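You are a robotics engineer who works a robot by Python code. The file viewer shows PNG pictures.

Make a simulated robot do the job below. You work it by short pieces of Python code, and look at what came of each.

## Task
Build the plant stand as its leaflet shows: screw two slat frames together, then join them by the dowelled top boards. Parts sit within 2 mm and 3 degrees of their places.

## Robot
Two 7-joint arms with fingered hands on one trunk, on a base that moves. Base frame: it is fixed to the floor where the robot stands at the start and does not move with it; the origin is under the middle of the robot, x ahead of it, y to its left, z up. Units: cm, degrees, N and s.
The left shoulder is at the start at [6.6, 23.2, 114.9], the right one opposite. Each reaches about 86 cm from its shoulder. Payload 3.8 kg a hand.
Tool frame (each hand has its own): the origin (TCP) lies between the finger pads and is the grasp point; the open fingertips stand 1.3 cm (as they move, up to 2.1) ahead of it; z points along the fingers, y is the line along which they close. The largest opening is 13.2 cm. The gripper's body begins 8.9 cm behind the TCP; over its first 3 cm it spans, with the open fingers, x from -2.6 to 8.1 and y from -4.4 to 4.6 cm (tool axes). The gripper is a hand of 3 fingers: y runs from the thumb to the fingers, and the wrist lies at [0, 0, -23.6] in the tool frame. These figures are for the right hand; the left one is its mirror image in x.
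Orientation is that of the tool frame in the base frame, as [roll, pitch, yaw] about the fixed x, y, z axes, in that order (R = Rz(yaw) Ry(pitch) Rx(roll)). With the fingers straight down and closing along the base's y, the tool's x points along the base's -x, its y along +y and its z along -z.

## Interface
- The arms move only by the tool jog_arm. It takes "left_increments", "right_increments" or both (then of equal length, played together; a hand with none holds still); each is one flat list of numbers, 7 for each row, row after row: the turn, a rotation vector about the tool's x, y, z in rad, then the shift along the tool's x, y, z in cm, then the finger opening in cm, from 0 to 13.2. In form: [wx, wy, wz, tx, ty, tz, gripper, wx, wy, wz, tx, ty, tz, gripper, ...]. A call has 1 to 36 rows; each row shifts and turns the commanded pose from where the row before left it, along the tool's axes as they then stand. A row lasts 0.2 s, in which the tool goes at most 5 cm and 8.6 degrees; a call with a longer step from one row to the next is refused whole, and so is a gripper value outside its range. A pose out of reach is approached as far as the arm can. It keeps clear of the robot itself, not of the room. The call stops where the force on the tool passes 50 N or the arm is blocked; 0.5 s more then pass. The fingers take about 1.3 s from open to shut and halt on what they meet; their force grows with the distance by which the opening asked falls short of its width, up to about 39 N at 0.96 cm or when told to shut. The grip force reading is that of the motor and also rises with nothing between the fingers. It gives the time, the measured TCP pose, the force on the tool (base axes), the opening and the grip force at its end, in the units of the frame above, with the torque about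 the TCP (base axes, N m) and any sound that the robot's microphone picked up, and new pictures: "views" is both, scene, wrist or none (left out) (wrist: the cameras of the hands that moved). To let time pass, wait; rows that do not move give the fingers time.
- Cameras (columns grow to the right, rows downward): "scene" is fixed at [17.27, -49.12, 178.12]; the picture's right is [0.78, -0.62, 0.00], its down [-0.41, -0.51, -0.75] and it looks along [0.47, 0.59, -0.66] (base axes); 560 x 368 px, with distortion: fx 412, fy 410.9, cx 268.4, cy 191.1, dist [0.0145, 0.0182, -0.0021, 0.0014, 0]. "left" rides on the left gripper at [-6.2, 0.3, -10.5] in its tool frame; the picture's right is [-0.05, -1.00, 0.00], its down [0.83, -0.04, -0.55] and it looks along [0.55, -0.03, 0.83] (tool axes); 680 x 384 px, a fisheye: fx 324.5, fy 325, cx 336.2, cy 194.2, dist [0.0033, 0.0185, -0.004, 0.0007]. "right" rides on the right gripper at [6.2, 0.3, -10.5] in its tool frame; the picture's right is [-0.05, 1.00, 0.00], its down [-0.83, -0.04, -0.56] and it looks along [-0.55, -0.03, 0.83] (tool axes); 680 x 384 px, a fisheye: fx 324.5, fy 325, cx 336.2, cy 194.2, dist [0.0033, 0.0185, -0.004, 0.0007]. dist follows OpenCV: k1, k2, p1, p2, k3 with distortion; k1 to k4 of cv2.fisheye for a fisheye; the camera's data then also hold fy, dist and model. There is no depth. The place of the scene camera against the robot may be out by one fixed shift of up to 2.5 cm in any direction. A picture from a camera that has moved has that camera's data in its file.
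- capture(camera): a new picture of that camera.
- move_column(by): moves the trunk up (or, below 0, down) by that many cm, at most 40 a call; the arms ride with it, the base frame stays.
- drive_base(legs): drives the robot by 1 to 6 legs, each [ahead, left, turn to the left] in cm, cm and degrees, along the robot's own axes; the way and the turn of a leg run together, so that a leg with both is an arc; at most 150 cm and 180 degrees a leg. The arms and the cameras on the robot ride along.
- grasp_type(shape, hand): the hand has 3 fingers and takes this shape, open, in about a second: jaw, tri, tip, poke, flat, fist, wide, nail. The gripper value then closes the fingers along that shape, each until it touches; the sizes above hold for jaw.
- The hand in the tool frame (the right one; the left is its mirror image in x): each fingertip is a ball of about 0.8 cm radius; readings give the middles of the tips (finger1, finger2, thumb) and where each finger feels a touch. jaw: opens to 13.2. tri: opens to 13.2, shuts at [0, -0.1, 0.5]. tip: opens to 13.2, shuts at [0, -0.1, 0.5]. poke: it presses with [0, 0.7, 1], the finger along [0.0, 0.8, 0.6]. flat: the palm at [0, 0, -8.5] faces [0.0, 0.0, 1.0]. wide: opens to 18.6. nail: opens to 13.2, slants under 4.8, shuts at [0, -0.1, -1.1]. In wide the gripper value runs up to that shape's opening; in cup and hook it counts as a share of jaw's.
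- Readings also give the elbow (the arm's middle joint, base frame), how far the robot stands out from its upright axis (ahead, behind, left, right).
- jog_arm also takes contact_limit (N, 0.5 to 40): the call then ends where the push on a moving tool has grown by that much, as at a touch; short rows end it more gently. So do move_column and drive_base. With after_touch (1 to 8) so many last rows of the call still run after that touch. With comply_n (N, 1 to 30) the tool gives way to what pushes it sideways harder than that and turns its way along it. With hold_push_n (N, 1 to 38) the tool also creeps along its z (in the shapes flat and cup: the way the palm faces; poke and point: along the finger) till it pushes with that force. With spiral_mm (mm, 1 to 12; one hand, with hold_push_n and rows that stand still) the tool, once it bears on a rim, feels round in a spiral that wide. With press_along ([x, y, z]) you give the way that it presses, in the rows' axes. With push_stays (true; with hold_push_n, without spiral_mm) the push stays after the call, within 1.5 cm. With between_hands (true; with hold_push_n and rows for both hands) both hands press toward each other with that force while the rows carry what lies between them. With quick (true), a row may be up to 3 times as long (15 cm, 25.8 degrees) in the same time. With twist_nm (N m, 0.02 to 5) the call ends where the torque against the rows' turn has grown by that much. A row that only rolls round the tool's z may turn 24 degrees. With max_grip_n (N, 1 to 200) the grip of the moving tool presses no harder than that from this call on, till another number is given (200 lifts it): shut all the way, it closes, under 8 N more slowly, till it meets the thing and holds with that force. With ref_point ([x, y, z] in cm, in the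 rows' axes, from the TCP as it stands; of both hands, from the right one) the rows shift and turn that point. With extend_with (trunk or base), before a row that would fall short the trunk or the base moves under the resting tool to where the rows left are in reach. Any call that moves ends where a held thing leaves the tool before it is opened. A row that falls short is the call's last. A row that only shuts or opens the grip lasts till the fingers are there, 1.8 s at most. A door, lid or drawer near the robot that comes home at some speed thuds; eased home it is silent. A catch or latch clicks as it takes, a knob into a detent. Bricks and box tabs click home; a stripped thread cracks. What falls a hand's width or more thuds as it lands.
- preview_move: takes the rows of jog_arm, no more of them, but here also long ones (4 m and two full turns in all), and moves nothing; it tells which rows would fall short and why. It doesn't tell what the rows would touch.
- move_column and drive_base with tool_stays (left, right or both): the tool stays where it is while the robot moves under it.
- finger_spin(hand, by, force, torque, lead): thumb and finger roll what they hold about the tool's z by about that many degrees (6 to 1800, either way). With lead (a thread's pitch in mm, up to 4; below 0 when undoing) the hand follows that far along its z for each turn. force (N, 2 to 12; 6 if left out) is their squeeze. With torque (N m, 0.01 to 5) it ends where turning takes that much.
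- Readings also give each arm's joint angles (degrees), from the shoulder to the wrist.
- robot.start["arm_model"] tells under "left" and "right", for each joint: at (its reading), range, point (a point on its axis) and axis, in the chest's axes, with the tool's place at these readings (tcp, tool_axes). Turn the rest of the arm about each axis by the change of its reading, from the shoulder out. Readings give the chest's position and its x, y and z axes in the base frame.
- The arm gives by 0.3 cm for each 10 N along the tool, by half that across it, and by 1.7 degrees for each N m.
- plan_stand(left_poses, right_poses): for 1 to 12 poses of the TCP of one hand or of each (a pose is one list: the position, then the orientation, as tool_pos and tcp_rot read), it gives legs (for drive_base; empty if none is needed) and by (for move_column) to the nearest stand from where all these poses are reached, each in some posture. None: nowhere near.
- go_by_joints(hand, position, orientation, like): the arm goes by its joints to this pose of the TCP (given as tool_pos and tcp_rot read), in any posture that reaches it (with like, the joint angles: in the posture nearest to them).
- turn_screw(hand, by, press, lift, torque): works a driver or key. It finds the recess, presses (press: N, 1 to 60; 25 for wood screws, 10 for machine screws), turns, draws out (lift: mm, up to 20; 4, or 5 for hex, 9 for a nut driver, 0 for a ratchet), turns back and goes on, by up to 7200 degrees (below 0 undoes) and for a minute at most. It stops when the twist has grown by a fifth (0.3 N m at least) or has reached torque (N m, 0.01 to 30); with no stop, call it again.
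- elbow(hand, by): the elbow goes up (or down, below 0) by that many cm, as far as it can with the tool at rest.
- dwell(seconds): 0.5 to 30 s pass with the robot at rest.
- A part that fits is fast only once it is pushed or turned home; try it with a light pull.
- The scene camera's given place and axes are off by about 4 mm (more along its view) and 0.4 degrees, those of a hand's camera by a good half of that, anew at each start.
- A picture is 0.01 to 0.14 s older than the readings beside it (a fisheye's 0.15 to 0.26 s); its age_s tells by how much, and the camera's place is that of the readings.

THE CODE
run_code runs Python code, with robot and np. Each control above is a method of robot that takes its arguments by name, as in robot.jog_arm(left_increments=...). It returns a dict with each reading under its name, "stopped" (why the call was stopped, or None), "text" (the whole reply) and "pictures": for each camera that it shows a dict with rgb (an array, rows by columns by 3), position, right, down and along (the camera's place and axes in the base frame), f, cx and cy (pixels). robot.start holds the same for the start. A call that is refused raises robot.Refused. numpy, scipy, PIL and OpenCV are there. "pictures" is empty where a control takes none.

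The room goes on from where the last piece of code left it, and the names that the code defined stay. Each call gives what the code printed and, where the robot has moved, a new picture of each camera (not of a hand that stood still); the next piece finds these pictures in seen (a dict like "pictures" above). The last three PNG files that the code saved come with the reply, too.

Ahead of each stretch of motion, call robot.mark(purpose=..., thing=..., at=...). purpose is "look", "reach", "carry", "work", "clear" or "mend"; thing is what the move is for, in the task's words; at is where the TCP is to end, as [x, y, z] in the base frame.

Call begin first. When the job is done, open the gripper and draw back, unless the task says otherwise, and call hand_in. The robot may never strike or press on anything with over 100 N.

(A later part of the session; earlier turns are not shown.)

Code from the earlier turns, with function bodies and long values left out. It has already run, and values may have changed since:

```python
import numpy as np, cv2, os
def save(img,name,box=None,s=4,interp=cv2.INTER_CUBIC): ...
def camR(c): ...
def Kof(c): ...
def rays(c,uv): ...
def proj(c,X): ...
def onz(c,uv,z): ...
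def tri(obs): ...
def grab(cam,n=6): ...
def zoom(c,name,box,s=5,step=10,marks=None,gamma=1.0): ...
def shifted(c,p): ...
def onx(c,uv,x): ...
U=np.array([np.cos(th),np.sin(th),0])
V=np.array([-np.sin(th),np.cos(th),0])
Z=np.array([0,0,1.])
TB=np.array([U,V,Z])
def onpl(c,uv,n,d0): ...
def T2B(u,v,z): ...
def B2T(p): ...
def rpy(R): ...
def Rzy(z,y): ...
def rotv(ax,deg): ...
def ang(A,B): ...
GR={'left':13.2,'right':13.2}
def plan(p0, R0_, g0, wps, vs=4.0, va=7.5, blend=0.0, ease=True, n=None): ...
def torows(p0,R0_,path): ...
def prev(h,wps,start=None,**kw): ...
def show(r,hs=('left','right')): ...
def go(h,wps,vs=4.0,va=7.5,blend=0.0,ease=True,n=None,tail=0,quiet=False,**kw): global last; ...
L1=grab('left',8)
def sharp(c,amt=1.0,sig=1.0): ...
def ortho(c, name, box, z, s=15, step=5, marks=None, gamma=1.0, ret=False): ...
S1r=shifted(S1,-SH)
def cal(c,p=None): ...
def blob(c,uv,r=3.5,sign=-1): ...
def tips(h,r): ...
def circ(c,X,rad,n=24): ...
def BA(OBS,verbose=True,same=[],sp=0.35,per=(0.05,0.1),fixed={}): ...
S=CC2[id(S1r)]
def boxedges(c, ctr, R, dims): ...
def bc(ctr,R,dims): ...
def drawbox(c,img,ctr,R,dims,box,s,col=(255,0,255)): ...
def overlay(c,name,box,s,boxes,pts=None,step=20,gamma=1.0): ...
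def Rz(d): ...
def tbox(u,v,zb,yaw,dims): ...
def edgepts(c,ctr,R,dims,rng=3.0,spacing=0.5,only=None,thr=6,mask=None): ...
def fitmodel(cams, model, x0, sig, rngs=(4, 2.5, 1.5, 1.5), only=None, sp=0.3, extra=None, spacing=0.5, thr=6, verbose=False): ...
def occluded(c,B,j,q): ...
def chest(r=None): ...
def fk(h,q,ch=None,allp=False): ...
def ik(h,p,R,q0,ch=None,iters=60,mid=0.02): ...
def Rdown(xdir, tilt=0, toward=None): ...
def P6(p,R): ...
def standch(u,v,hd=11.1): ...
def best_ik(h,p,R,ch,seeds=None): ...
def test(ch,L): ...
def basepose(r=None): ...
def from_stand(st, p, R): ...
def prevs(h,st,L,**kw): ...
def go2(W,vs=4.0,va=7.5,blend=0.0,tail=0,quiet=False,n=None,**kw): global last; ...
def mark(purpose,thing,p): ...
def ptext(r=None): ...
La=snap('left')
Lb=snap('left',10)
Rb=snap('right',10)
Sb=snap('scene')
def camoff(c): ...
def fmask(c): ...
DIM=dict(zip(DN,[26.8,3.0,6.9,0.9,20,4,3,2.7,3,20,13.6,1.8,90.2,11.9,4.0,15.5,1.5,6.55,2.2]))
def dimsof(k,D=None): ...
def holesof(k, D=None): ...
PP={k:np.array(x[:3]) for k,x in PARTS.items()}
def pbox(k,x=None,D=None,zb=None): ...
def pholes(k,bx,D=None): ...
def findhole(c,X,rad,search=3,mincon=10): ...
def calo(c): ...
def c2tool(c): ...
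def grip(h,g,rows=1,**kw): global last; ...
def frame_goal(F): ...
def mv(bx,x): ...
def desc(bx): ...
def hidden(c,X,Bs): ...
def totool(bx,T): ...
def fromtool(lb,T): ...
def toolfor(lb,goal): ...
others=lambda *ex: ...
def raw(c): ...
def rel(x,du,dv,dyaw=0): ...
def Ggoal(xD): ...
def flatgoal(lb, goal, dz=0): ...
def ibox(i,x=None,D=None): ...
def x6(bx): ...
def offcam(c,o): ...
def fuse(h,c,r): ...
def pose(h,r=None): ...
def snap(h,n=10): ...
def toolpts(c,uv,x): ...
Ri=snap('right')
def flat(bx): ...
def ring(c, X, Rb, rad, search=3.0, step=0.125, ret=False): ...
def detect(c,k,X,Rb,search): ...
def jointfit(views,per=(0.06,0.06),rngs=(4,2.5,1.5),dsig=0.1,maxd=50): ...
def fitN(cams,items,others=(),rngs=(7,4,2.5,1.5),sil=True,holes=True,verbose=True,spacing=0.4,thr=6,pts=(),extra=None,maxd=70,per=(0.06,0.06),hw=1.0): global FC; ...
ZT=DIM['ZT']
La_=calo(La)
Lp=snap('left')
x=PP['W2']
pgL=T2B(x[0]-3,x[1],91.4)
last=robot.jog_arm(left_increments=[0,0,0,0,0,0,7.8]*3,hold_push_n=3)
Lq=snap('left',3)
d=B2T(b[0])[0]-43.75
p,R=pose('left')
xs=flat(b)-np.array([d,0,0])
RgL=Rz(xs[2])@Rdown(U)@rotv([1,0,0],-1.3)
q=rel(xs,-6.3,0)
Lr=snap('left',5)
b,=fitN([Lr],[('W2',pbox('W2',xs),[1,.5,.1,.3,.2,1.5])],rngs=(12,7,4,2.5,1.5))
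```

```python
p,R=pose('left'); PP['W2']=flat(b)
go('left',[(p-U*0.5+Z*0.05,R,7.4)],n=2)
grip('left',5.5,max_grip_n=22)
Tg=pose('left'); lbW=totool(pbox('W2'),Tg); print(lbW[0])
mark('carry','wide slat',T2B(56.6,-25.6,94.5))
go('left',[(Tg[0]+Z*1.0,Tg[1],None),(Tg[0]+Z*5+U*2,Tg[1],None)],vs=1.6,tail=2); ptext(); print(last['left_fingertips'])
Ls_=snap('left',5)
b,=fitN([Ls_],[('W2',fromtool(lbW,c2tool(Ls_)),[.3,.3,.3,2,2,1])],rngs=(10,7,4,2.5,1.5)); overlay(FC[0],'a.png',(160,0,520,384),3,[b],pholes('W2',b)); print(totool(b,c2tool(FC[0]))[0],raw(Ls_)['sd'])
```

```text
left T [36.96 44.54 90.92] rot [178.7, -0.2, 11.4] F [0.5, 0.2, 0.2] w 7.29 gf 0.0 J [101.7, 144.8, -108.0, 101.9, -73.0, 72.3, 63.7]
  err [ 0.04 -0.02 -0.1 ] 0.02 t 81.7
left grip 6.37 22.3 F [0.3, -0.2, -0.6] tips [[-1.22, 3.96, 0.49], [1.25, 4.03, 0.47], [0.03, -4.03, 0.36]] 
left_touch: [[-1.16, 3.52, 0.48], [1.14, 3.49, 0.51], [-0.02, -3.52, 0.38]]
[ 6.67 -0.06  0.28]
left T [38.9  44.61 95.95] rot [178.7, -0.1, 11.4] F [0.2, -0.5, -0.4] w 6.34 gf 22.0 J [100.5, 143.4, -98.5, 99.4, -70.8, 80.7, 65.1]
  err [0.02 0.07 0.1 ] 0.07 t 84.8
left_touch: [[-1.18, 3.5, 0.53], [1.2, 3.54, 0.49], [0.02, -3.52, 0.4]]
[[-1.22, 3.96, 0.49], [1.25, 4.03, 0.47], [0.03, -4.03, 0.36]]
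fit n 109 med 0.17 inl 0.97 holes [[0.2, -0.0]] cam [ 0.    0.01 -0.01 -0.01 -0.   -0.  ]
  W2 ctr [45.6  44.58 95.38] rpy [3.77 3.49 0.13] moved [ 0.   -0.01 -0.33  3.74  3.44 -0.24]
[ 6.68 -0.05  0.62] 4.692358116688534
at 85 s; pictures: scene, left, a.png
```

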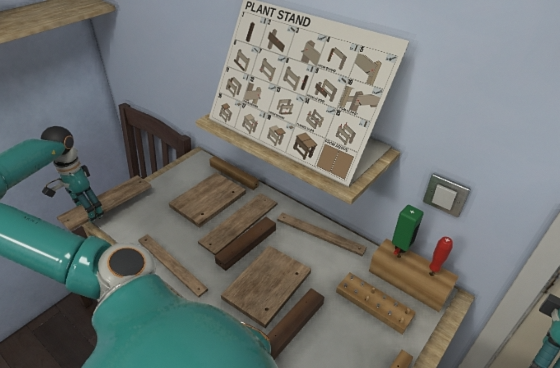

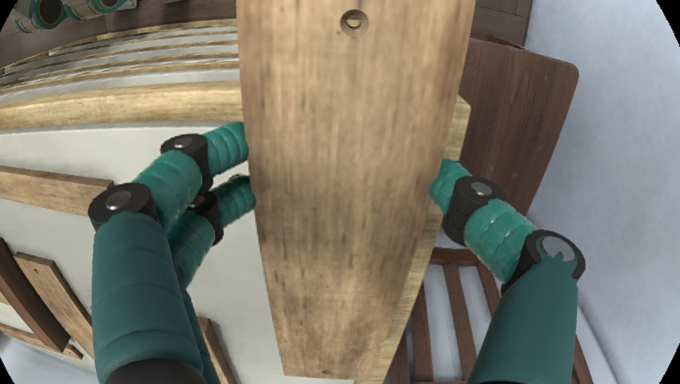

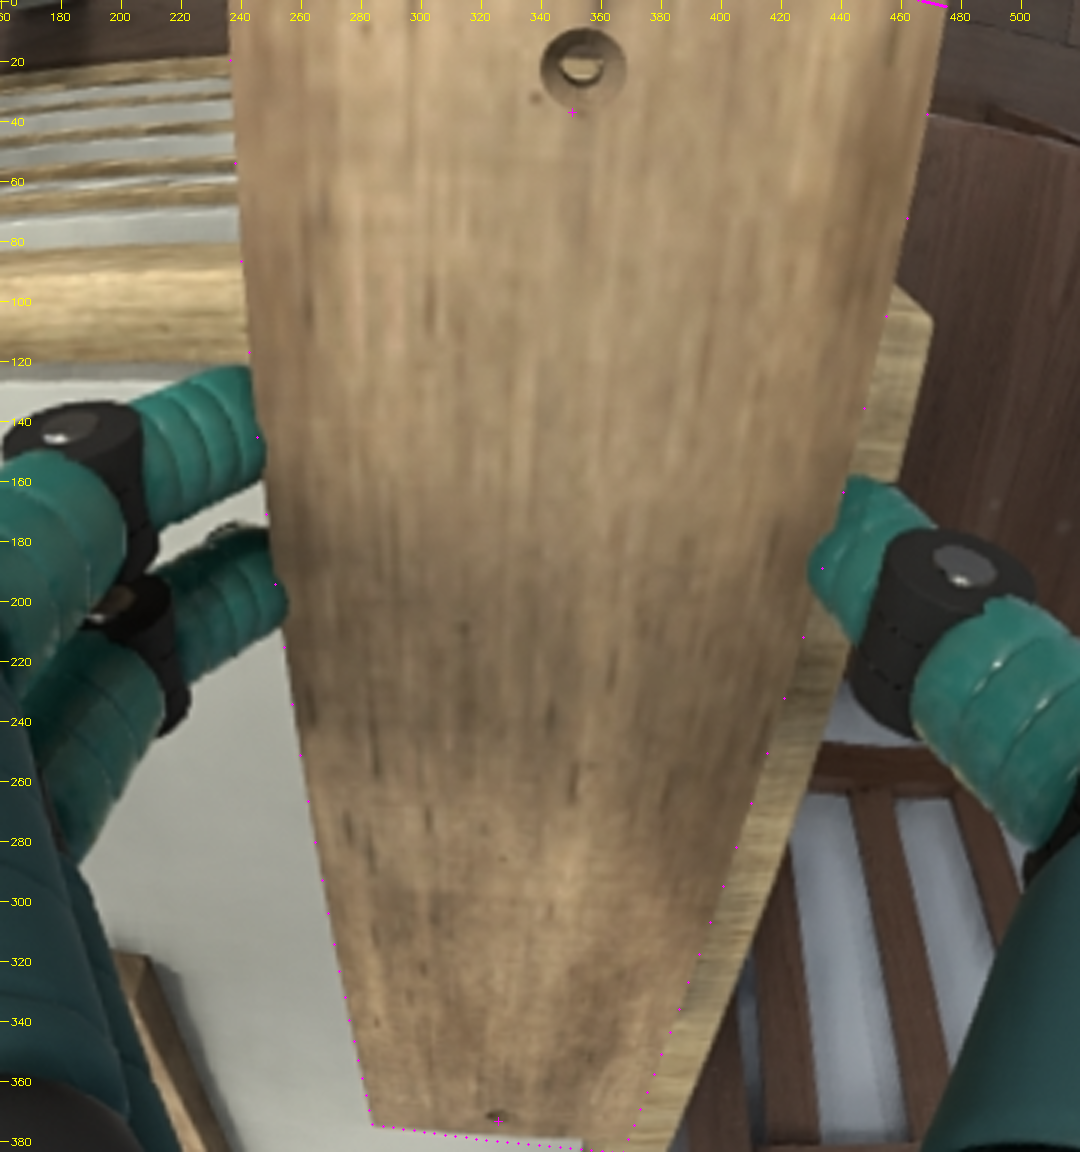

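```python
def slatfit(c,k,b0,near,far=None,sig=(.6,.4,.4,1.5,2.5,1),others=(),extra_items=(),**kw):
    hl=holesof(k); i=np.argmin(np.linalg.norm(proj(c,b0[0]+hl@b0[1].T)-near,axis=1))
    X=b0[0]+b0[1]@hl[i]; n=b0[1][:,2]; X2=onpl(c,near,n,X@n)[0]
    uv=ring(c,X2,b0[1],0.40,3); pts=[(0,0,hl[i],uv)]*3
    b1=(b0[0]+X2-X,b0[1],b0[2])
    if far is not None: pts+=[(0,0,hl[1-i],np.array(far))]
    return fitN([c],[(k,b1,list(sig))]+list(extra_items),others,pts=pts,**kw)
b,=slatfit(Ls_,'W2',fromtool(lbW,c2tool(Ls_)),(354.3,22.3),(325.5,371.3),rngs=(10,7,4,2.5,1.5)); lbW=totool(b,c2tool(FC[0])); print(lbW[0])
overlay(FC[0],'a.png',(160,0,520,384),3,[b],pholes('W2',b))
def Sgoal(xD,k):
    h=DIM['h1'] if k[0]=='W' else DIM['h2']
    return rel(xD,DIM['Ll']/2-h,DIM['wD']/2-DIM['ho']-DIM['hs'],-90)
gW=Sgoal(PP['D2'],'W'); print(gW)
goal=pbox('W2',gW,zb=ZT+DIM['tD']); pt,Rt=toolfor(lbW,goal); print(B2T(pt),rpy(Rt))
p,R=pose('left')
W=[(T2B(48,38,99.5),Rz(-10)@R,None),(T2B(56,12,100),Rz(-55)@R,None),(pt+Z*6+V*8,Rt,None),(pt+Z*3.5,Rt,None)]
print(prev('left',W+[(pt,Rt,None)],vs=3.5,blend=1))
```

```text
fit n 118 med 0.18 inl 0.98 holes [[0.0, 0.1], [0.0, 0.1], [0.0, 0.1], [1.4, 0.2], [-0.0, -0.5]] cam [ 0.    0.   -0.01 -0.   -0.   -0.  ]
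  W2 ctr [45.14 44.63 95.4 ] rpy [0.38 3.47 0.12] moved [-0.08 -0.04 -0.32  0.35  3.41 -0.15]
[ 6.21 -0.1   0.6 ]
[ 56.53 -31.88 -90.3 ]
[ 56.45 -25.64  93.79] [178.33  -3.6  -78.95]
every row is in reach
left fingertips at the last pose, as now bent (base frame): [[56.0, -13.9, 93.1], [56.5, -16.3, 93.2], [64.2, -13.6, 93.0]]
at 85 s; pictures: scene, a.png
```

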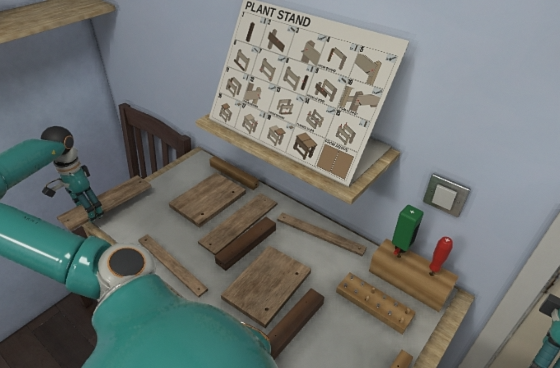

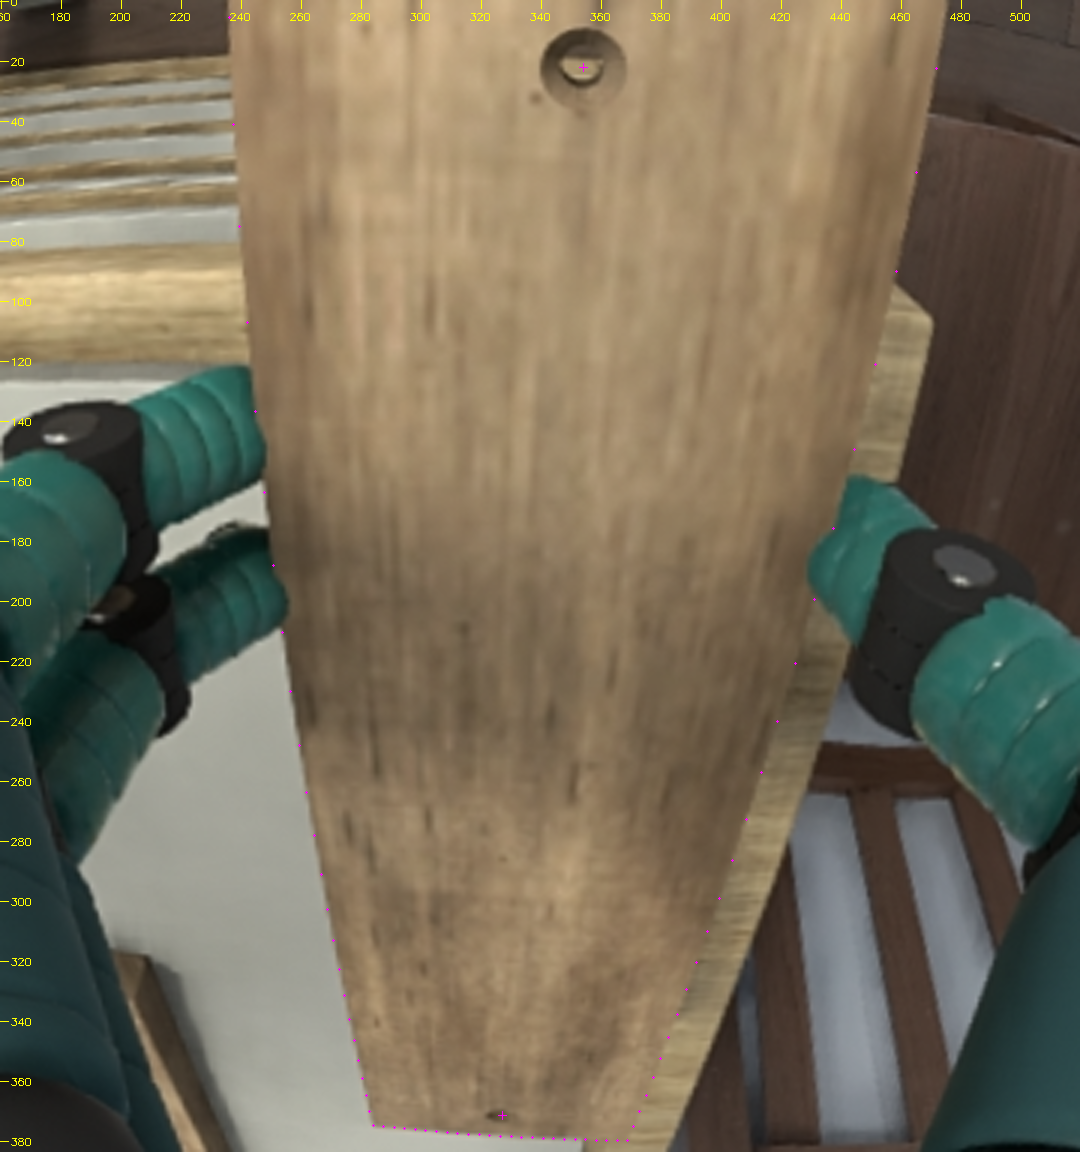

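```python
W[-1]=(pt+Z*3.5,Rt,None)
go('left',W,vs=3.5,blend=1,tail=2); ptext()
Lt=snap('left',6); Rt_=snap('right',8)
b,=slatfit(Lt,'W2',fromtool(lbW,c2tool(Lt)),(354.3,22.3),rngs=(10,7,4,2.5,1.5)); print(totool(b,c2tool(FC[0]))[0],raw(Lt)['sd'])
overlay(FC[0],'a.png',(60,0,620,384),2.5,[b,pbox('D2'),pbox('G1')],pholes('W2',b))
```

```text
left T [ 56.37 -25.87  96.87] rot [178.2, -3.5, -78.9] F [0.4, -0.6, -1.0] w 6.34 gf 21.9 J [119.0, 37.2, -76.0, 109.4, -76.2, 83.3, 97.7]
  err [-0.03 -0.29 -0.29] 0.16 t 90.2
left_touch: [[-1.24, 3.35, 0.5], [1.18, 3.45, 0.53], [-0.02, -3.66, 0.44]]
fit n 128 med 0.15 inl 0.98 holes [[0.0, -0.0], [0.0, -0.0], [0.0, -0.0], [-0.0, -0.0]] cam [-0.  0. -0. -0. -0. -0.]
  W2 ctr [ 56.51 -32.22  96.62] rpy [ -0.09   1.63 -90.3 ] moved [ 0.01 -0.04 -0.15  1.49  0.   -0.02]
[ 6.25 -0.12  0.75] 5.32118187765657
at 90 s; pictures: scene, left, a.png
```

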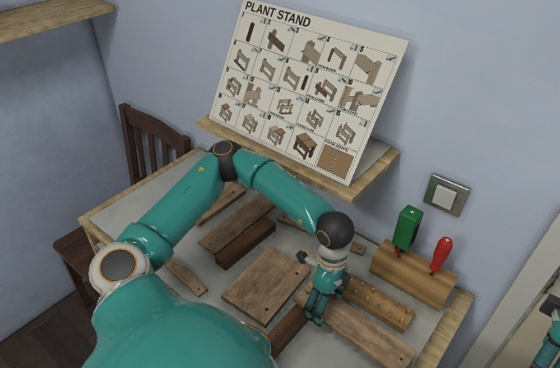

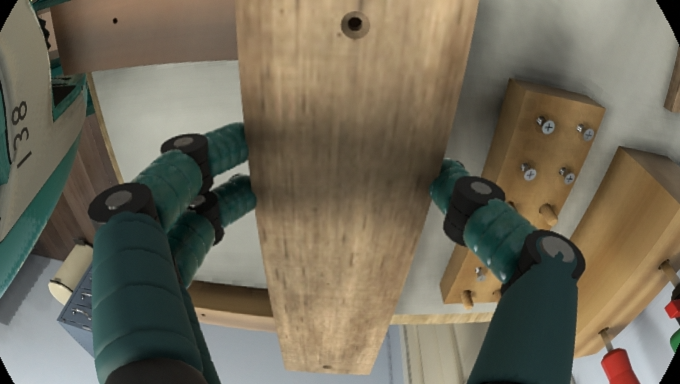

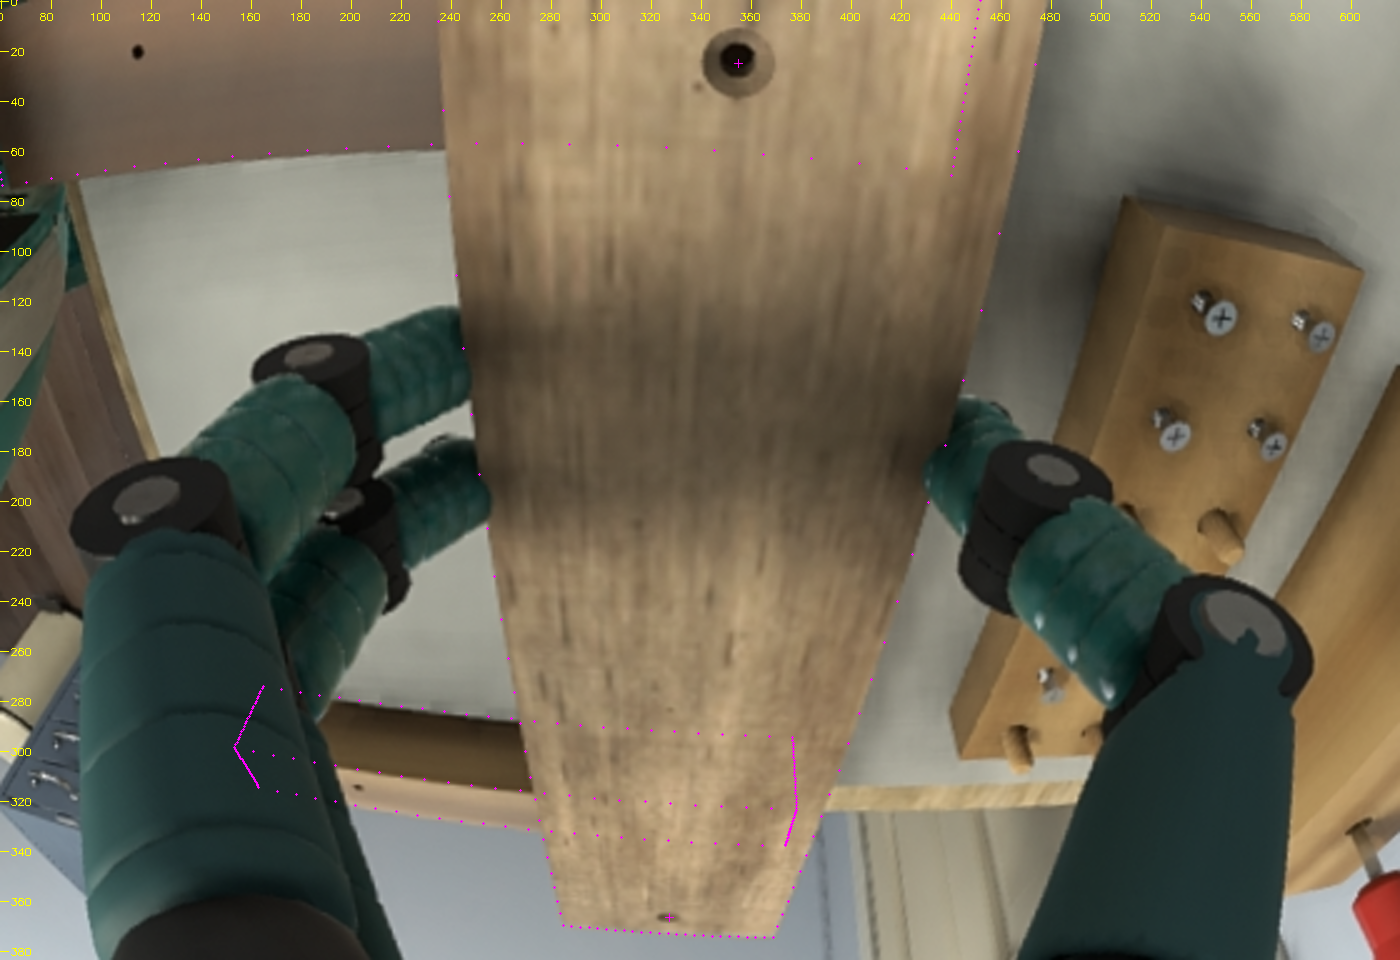

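```python
TIGHT=[.03,.03,.01,.01,.01,.05]
def align_slat(c,k,lb,near,goalx,xD,xG,kD,kG,**kw):
    B=slatfit(c,k,fromtool(lb,c2tool(c)),near,extra_items=[(kD,pbox(kD,xD),TIGHT),(kG,pbox(kG,xG),[.05,.05,.01,.01,.01,.05])],rngs=(8,5,3,1.5),**kw)
    T=c2tool(FC[0]); lb=totool(B[0],T); goal=pbox(k,goalx,zb=ZT+DIM['tD'])
    hs_=pholes(k,B[0]); hg=pholes(k,goal); print('hole errors',B2T(hs_-hg))
    return B,lb,T,goal
B,lbW,T,goal=align_slat(Lt,'W2',lbW,(355,25),gW,PP['D2'],PP['G1'],'D2','G1')
pt,Rt=toolfor(lbW,goal); p,R=pose('left')
go('left',[(p+(pt+Z*0.45-T[0]),Rt@T[1].T@R,None)],vs=1.0,tail=2)
Lu=snap('left',8)
B,lbW,T,goal=align_slat(Lu,'W2',lbW,(355,25),gW,PP['D2'],PP['G1'],'D2','G1')
overlay(FC[0],'a.png',(60,0,620,384),2.5,B,pholes('W2',B[0])); zoom(Lu,'b.png',(325,0,385,55),14,10,gamma=0.55)
```

```text
fit n 189 med 0.16 inl 0.98 holes [[0.0, -0.0], [0.0, -0.0], [0.0, -0.0], [-0.1, -0.0], [-0.2, 0.1]] cam [-0.12 -0.07 -0.08  0.06 -0.05 -0.  ]
  W2 ctr [ 56.37 -32.11  96.63] rpy [ -0.12   1.7  -90.33] moved [-0.16  0.15 -0.14  1.55  0.03 -0.05]
  D2 ctr [ 50.61 -20.51  91.68] rpy [-0.   -0.   -0.29] moved [ 0.03 -0.01 -0.   -0.   -0.    0.01]
  G1 ctr [ 50.44 -44.09  91.68] rpy [-0.    0.   -0.13] moved [-0.   -0.03  0.   -0.    0.    0.  ]
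hole errors [[-0.16 -0.24  2.7 ]
 [-0.15 -0.25  3.4 ]]
left T [ 56.56 -25.46  94.18] rot [178.2, -5.4, -78.7] F [-0.6, 1.0, 0.1] w 6.34 gf 21.8 J [116.6, 38.3, -78.3, 111.5, -79.4, 79.1, 97.8]
  err [-0.03  0.17 -0.  ] 0.33 t 91.6
fit n 196 med 0.16 inl 1.0 holes [[-0.0, -0.0], [-0.0, -0.0], [-0.0, -0.0], [-0.0, -0.0], [-0.1, -0.0]] cam [-0.09 -0.02 -0.02  0.1  -0.04  0.01]
  W2 ctr [ 56.55 -31.79  94.01] rpy [ -0.35  -0.04 -90.18] moved [-0.1   0.04 -0.05  0.21  0.16 -0.  ]
  D2 ctr [ 50.6  -20.48  91.67] rpy [-0.   -0.   -0.28] moved [ 0.02  0.02 -0.01 -0.   -0.    0.02]
  G1 ctr [ 50.44 -44.11  91.68] rpy [-0.    0.   -0.13] moved [-0.   -0.06  0.01 -0.    0.    0.  ]
hole errors [[ 0.05  0.09  0.43]
 [-0.    0.09  0.41]]
at 92 s; pictures: scene, left, a.png, b.png
```

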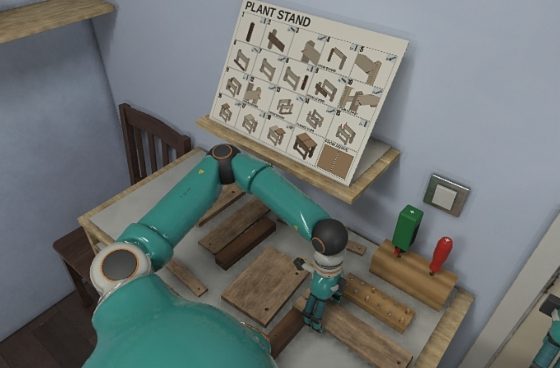

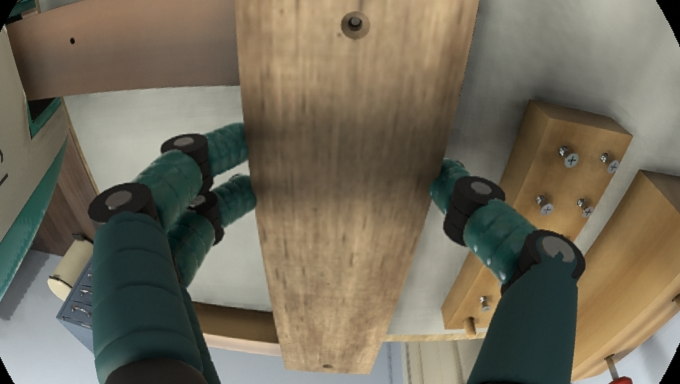

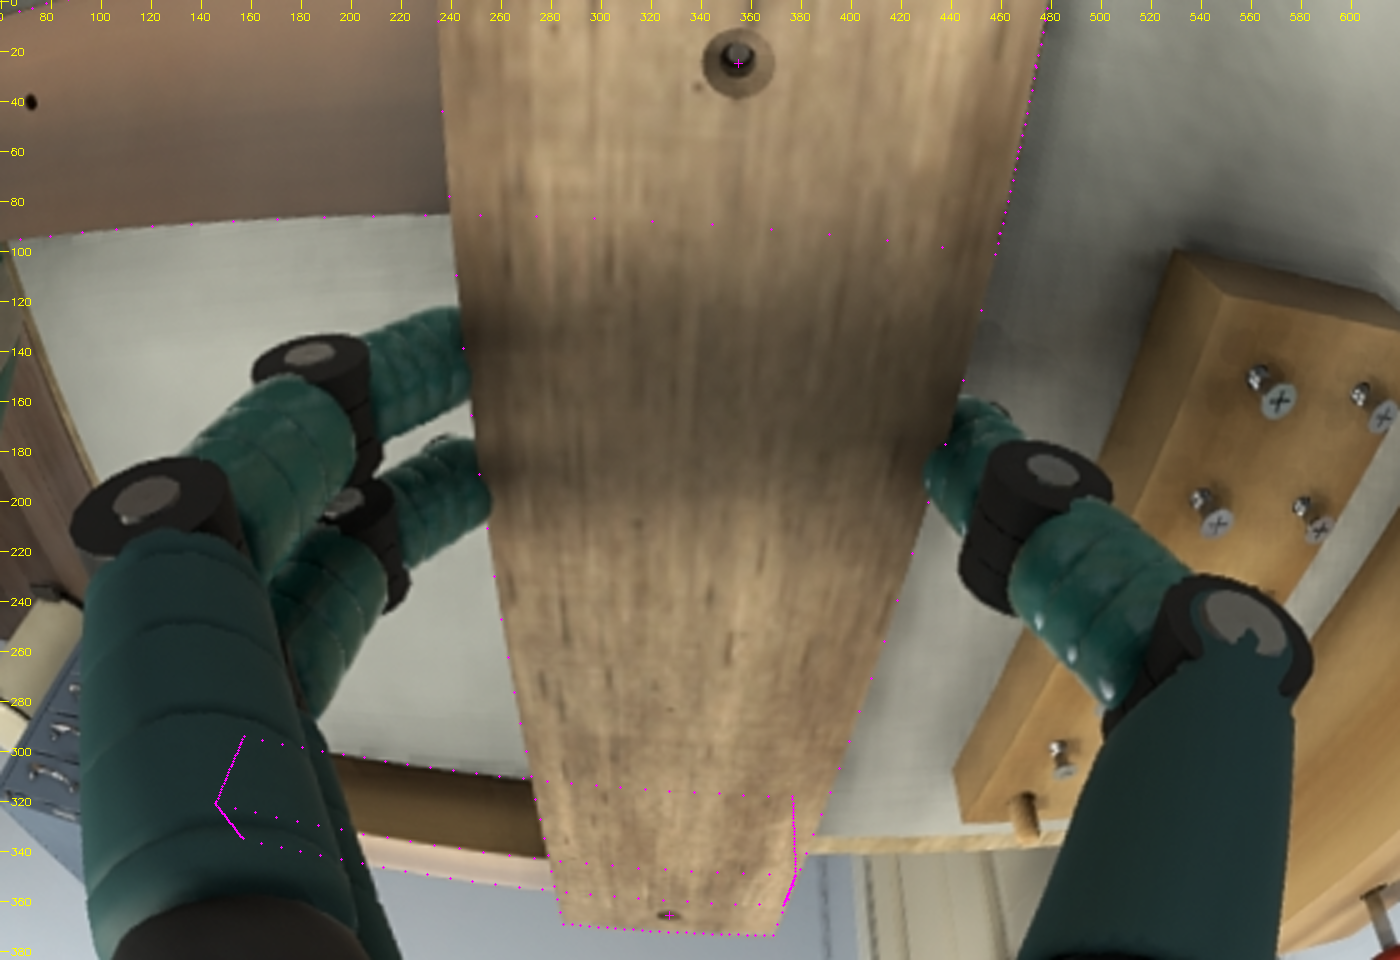

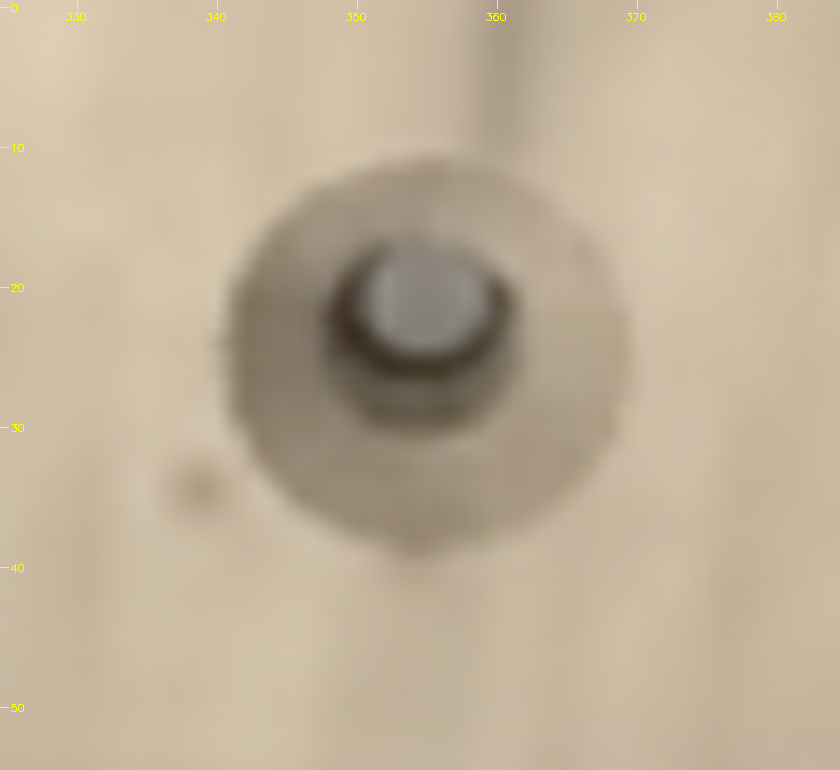

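```python
print('pilot predicted',proj(FC[0],pholes('D2',B[1])[0]))
pt,Rt=toolfor(lbW,goal); p,R=pose('left'); d=pt-T[0]; R2=Rt@T[1].T@R
go('left',[(p+d+Z*0.15,R2,None),(p+d-Z*0.3,R2,None)],vs=0.15,ease=False,contact_limit=3)
last=robot.jog_arm(left_increments=[0,0,0,0,0,0,GR['left']]*2); show(last,('left',))
Lv=snap('left',8)
B,lbW,T,goal=align_slat(Lv,'W2',lbW,(355,25),gW,PP['D2'],PP['G1'],'D2','G1')
def seethru(c,k,bs,name,i=None,s=14):
    hl=pholes(k,bs); i=np.argmin(np.linalg.norm(hl-c['position'],axis=1)) if i is None else i
    X=hl[i]; uv=proj(c,X)[0]; Xb=X-bs[1][:,2]*DIM['ts']; t=np.linspace(0,2*np.pi,16,endpoint=False)
    m=proj(c,Xb+0.15*(np.outer(np.cos(t),U)+np.outer(np.sin(t),V)))
    x0,y0=int(uv[0])-25,max(0,int(uv[1])-25); zoom(c,name,(x0,y0,x0+50,y0+50),s,10,gamma=0.55,marks=m); print('pilot should be at',proj(c,Xb))
seethru(FC[0],'W2',B[0],'b.png')
```

```text
pilot predicted [[354.97  21.22]]
STOPPED stopped in row 5 (left hand): the force on the tool changed by as much as was asked; the commanded pose now lies on the row's line, as far along as the tool got
left T [ 56.45 -25.54  93.83] rot [178.5, -4.9, -78.9] F [-0.1, 0.8, 0.5] w 6.33 gf 21.7 J [116.6, 37.9, -78.7, 111.6, -80.0, 79.1, 98.3]
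  err [-0.04  0.05  0.36] 0.45 t 93.1
left T [ 56.46 -25.54  93.83] rot [178.5, -4.9, -78.9] F [-0.3, -0.1, 0.0] w 6.33 gf 22.0 J [116.6, 37.9, -78.7, 111.6, -80.0, 79.1, 98.3]
fit n 199 med 0.17 inl 0.99 holes [[0.0, -0.0], [0.0, -0.0], [0.0, -0.0], [0.0, -0.0], [0.0, -0.0]] cam [-0.11 -0.01  0.01 -0.02 -0.03 -0.01]
  W2 ctr [ 56.47 -31.87  93.65] rpy [  0.08   0.14 -90.32] moved [-0.12 -0.    0.05 -0.31 -0.06 -0.01]
  D2 ctr [ 50.6  -20.5   91.68] rpy [ 0.   -0.   -0.29] moved [ 0.03 -0.01  0.    0.   -0.    0.  ]
  G1 ctr [ 50.44 -44.03  91.67] rpy [-0.   -0.   -0.14] moved [ 0.    0.02 -0.   -0.   -0.   -0.  ]
hole errors [[-0.06  0.01  0.04]
 [-0.05  0.01  0.09]]
pilot should be at [[354.45  20.69]]
at 94 s; pictures: scene, left, b.png
```

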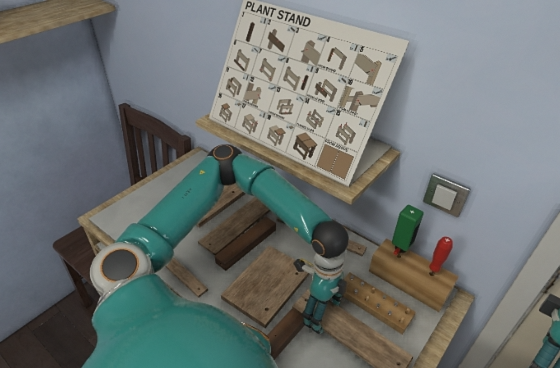

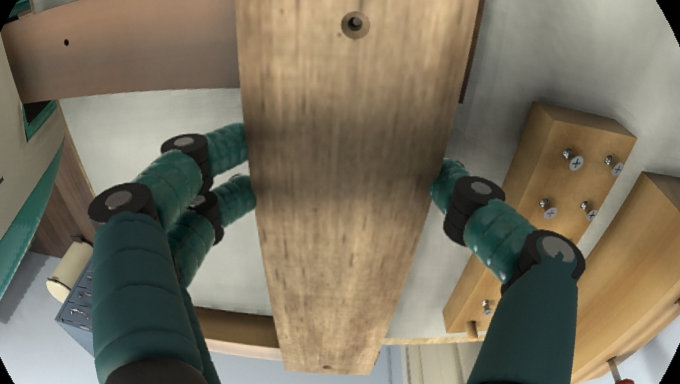

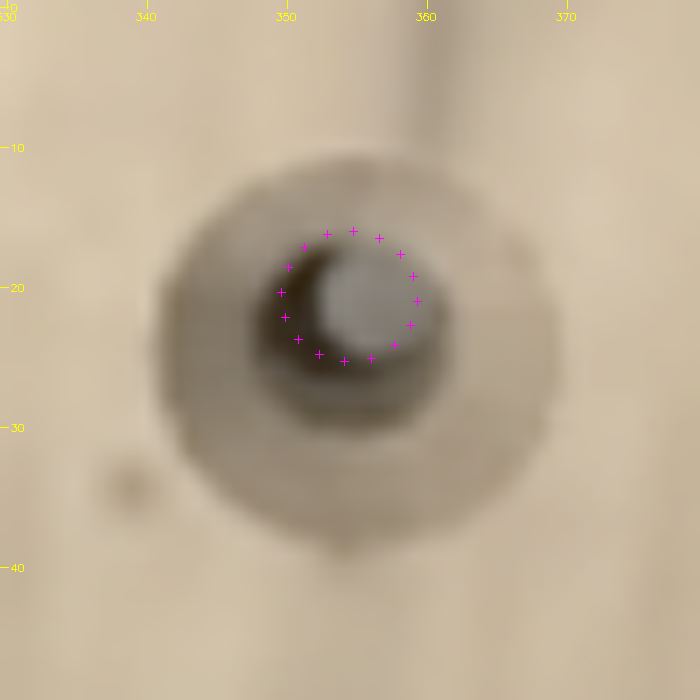

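```python
def jog(h,d=(0,0,0),w=(0,0,0),n=1,tail=0,g=None,**kw):
    # small step in table axes (cm, degrees)
    global last
    p,R=pose(h); g=GR[h] if g is None else g; GR[h]=g
    row=list(R.T@(np.radians(np.array(w,float))@TB)/n)+list(R.T@T2B(*d)/n)+[g]
    last=robot.jog_arm(**{h+'_increments':[float(a) for a in row*n+[0,0,0,0,0,0,g]*tail]},**kw); show(last,(h,))
jog('left',(0.07,0,0),tail=1)
mark('clear','wide slat',pose('left')[0]+Z*4)
last=robot.jog_arm(left_increments=[0,0,0,0,0,0,6.5, 0,0,0,0,0,0,7.2, 0,0,0,0,0,0,8.0, 0,0,0,0,0,0,8.0, 0,0,0,0,0,0,8.0]); GR['left']=8.0
Lw=snap('left',8); Rw=snap('right',8)
B=slatfit(Lw,'W2',pbox('W2',gW,zb=ZT+DIM['tD']),(355,25),sig=(.5,.5,.03,.05,.05,1),extra_items=[('D2',pbox('D2'),TIGHT),('G1',pbox('G1'),[.1,.1,.01,.01,.01,.1])],rngs=(8,5,3,1.5))
print(B2T(pholes('W2',B[0])[::-1]-np.array([pholes('D2',B[1])[0],pholes('G1',B[2])[0]])))
seethru(FC[0],'W2',B[0],'b.png'); overlay(Rw,'a.png',(330,190,500,360),6,B)
```

```text
left T [ 56.46 -25.54  93.83] rot [178.5, -4.9, -78.9] F [-0.4, -0.5, 0.0] w 6.33 gf 21.7 J [116.6, 37.9, -78.7, 111.6, -80.0, 79.1, 98.3]
fit n 222 med 0.17 inl 0.99 holes [[0.1, -0.0], [0.1, -0.0], [0.1, -0.0], [0.1, -0.0], [-0.1, -0.0]] cam [-0.11 -0.03  0.02 -0.02 -0.06 -0.04]
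  W2 ctr [ 56.49 -31.88  93.63] rpy [  0.01   0.04 -90.31] moved [-0.12  0.01  0.05  0.04 -0.01 -0.01]
  D2 ctr [ 50.6  -20.5   91.68] rpy [ 0.  -0.  -0.3] moved [ 0.03 -0.   -0.    0.   -0.    0.  ]
  G1 ctr [ 50.44 -44.03  91.67] rpy [ 0.   -0.   -0.14] moved [ 0.01  0.03 -0.    0.   -0.   -0.  ]
[[-0.06  0.    0.91]
 [-0.03  0.15  0.9 ]]
pilot should be at [[354.89  21.  ]]
at 96 s; pictures: scene, left, b.png, a.png
```

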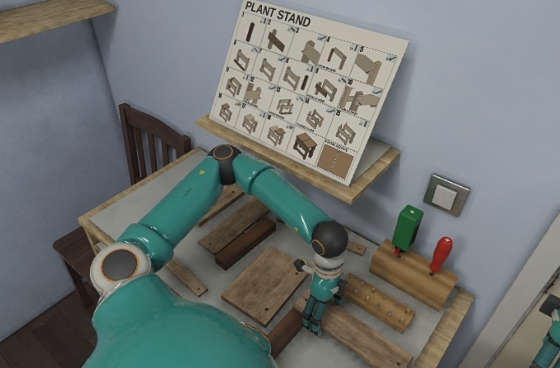

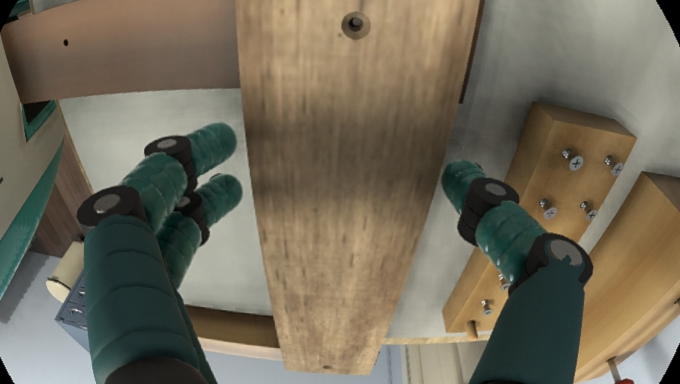

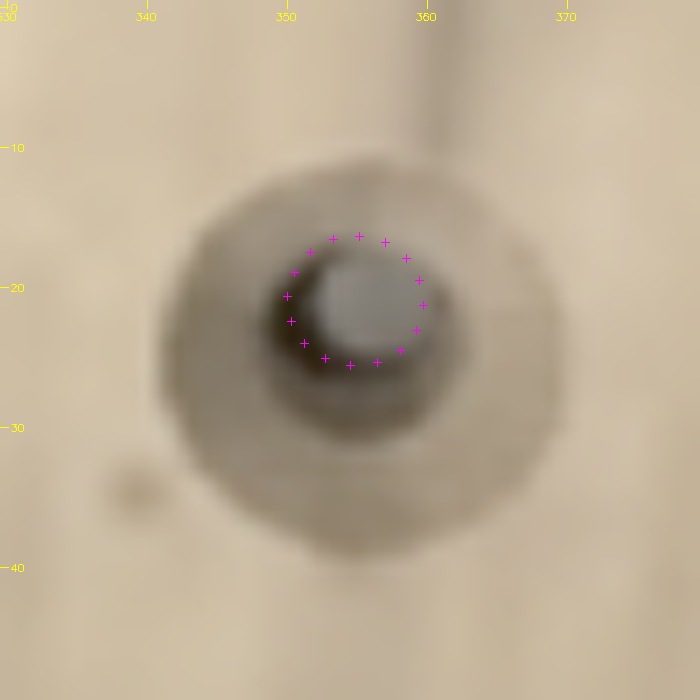

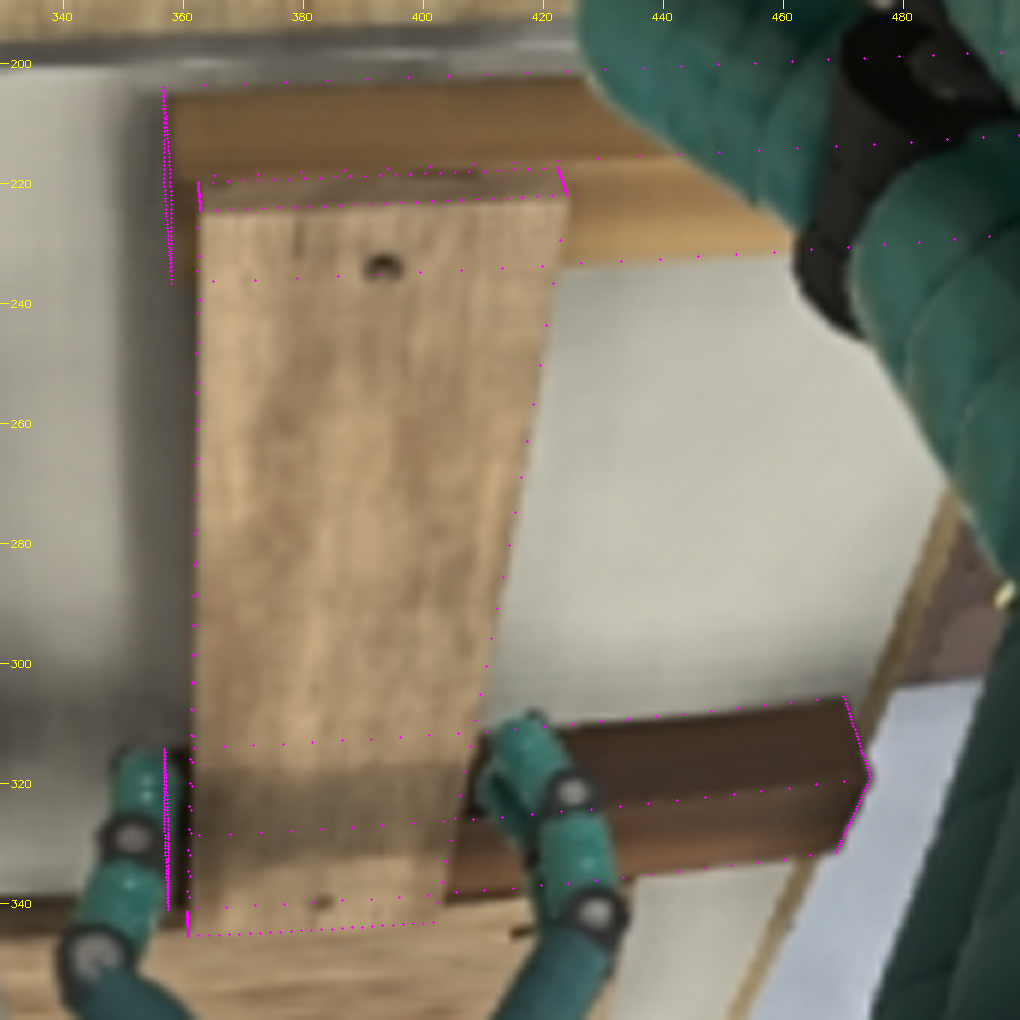

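```python
PP['W2']=flat(B[0]); LEV={k:0 for k in PP}; LEV['W2']=1
Sb_=calo(Sb); Sn=snap('scene')
T=raw(Rb)['tool']
def axpts(T): return np.array([T[0]+T[1]@np.array([x,0,z]) for z in(0,-8.9,-12,-15,-18,-21,-23.6) for x in(-6,-4,-2,0,2,4,6)])
overlay(Sb_,'a.png',(340,180,470,330),8,[],axpts(T),step=10)
Rb_=calo(Rb)
dv=tbox(80.3,-31.3,101.7,0,(3.8,3.8,11))
x=fitmodel([S if False else calo(S1r),Rb_,calo(L1)],lambda x:[tbox(x[0],x[1],x[6],x[2],x[3:6])],[80.3,-31.3,0,3.8,3.8,11,101.7],[1,1,5,.5,.5,1,1],only=lambda j,a,b,s:s,verbose=True,rngs=(8,5,3,2,1.5)); print(x,x[5]+x[6])
dv=tbox(x[0],x[1],x[6],x[2],x[3:6])
overlay(Rb_,'b.png',(0,120,130,330),5,[dv],step=10); overlay(calo(S1r),'c.png',(370,190,470,290),9,[dv],step=10)
```

```text
n 24 med 0.3 inl 0.62
[ 79.8  -30.9   -1.72   4.2    4.01   9.68 102.71] 112.39395519467999
at 96 s; pictures: a.png, b.png, c.png
```

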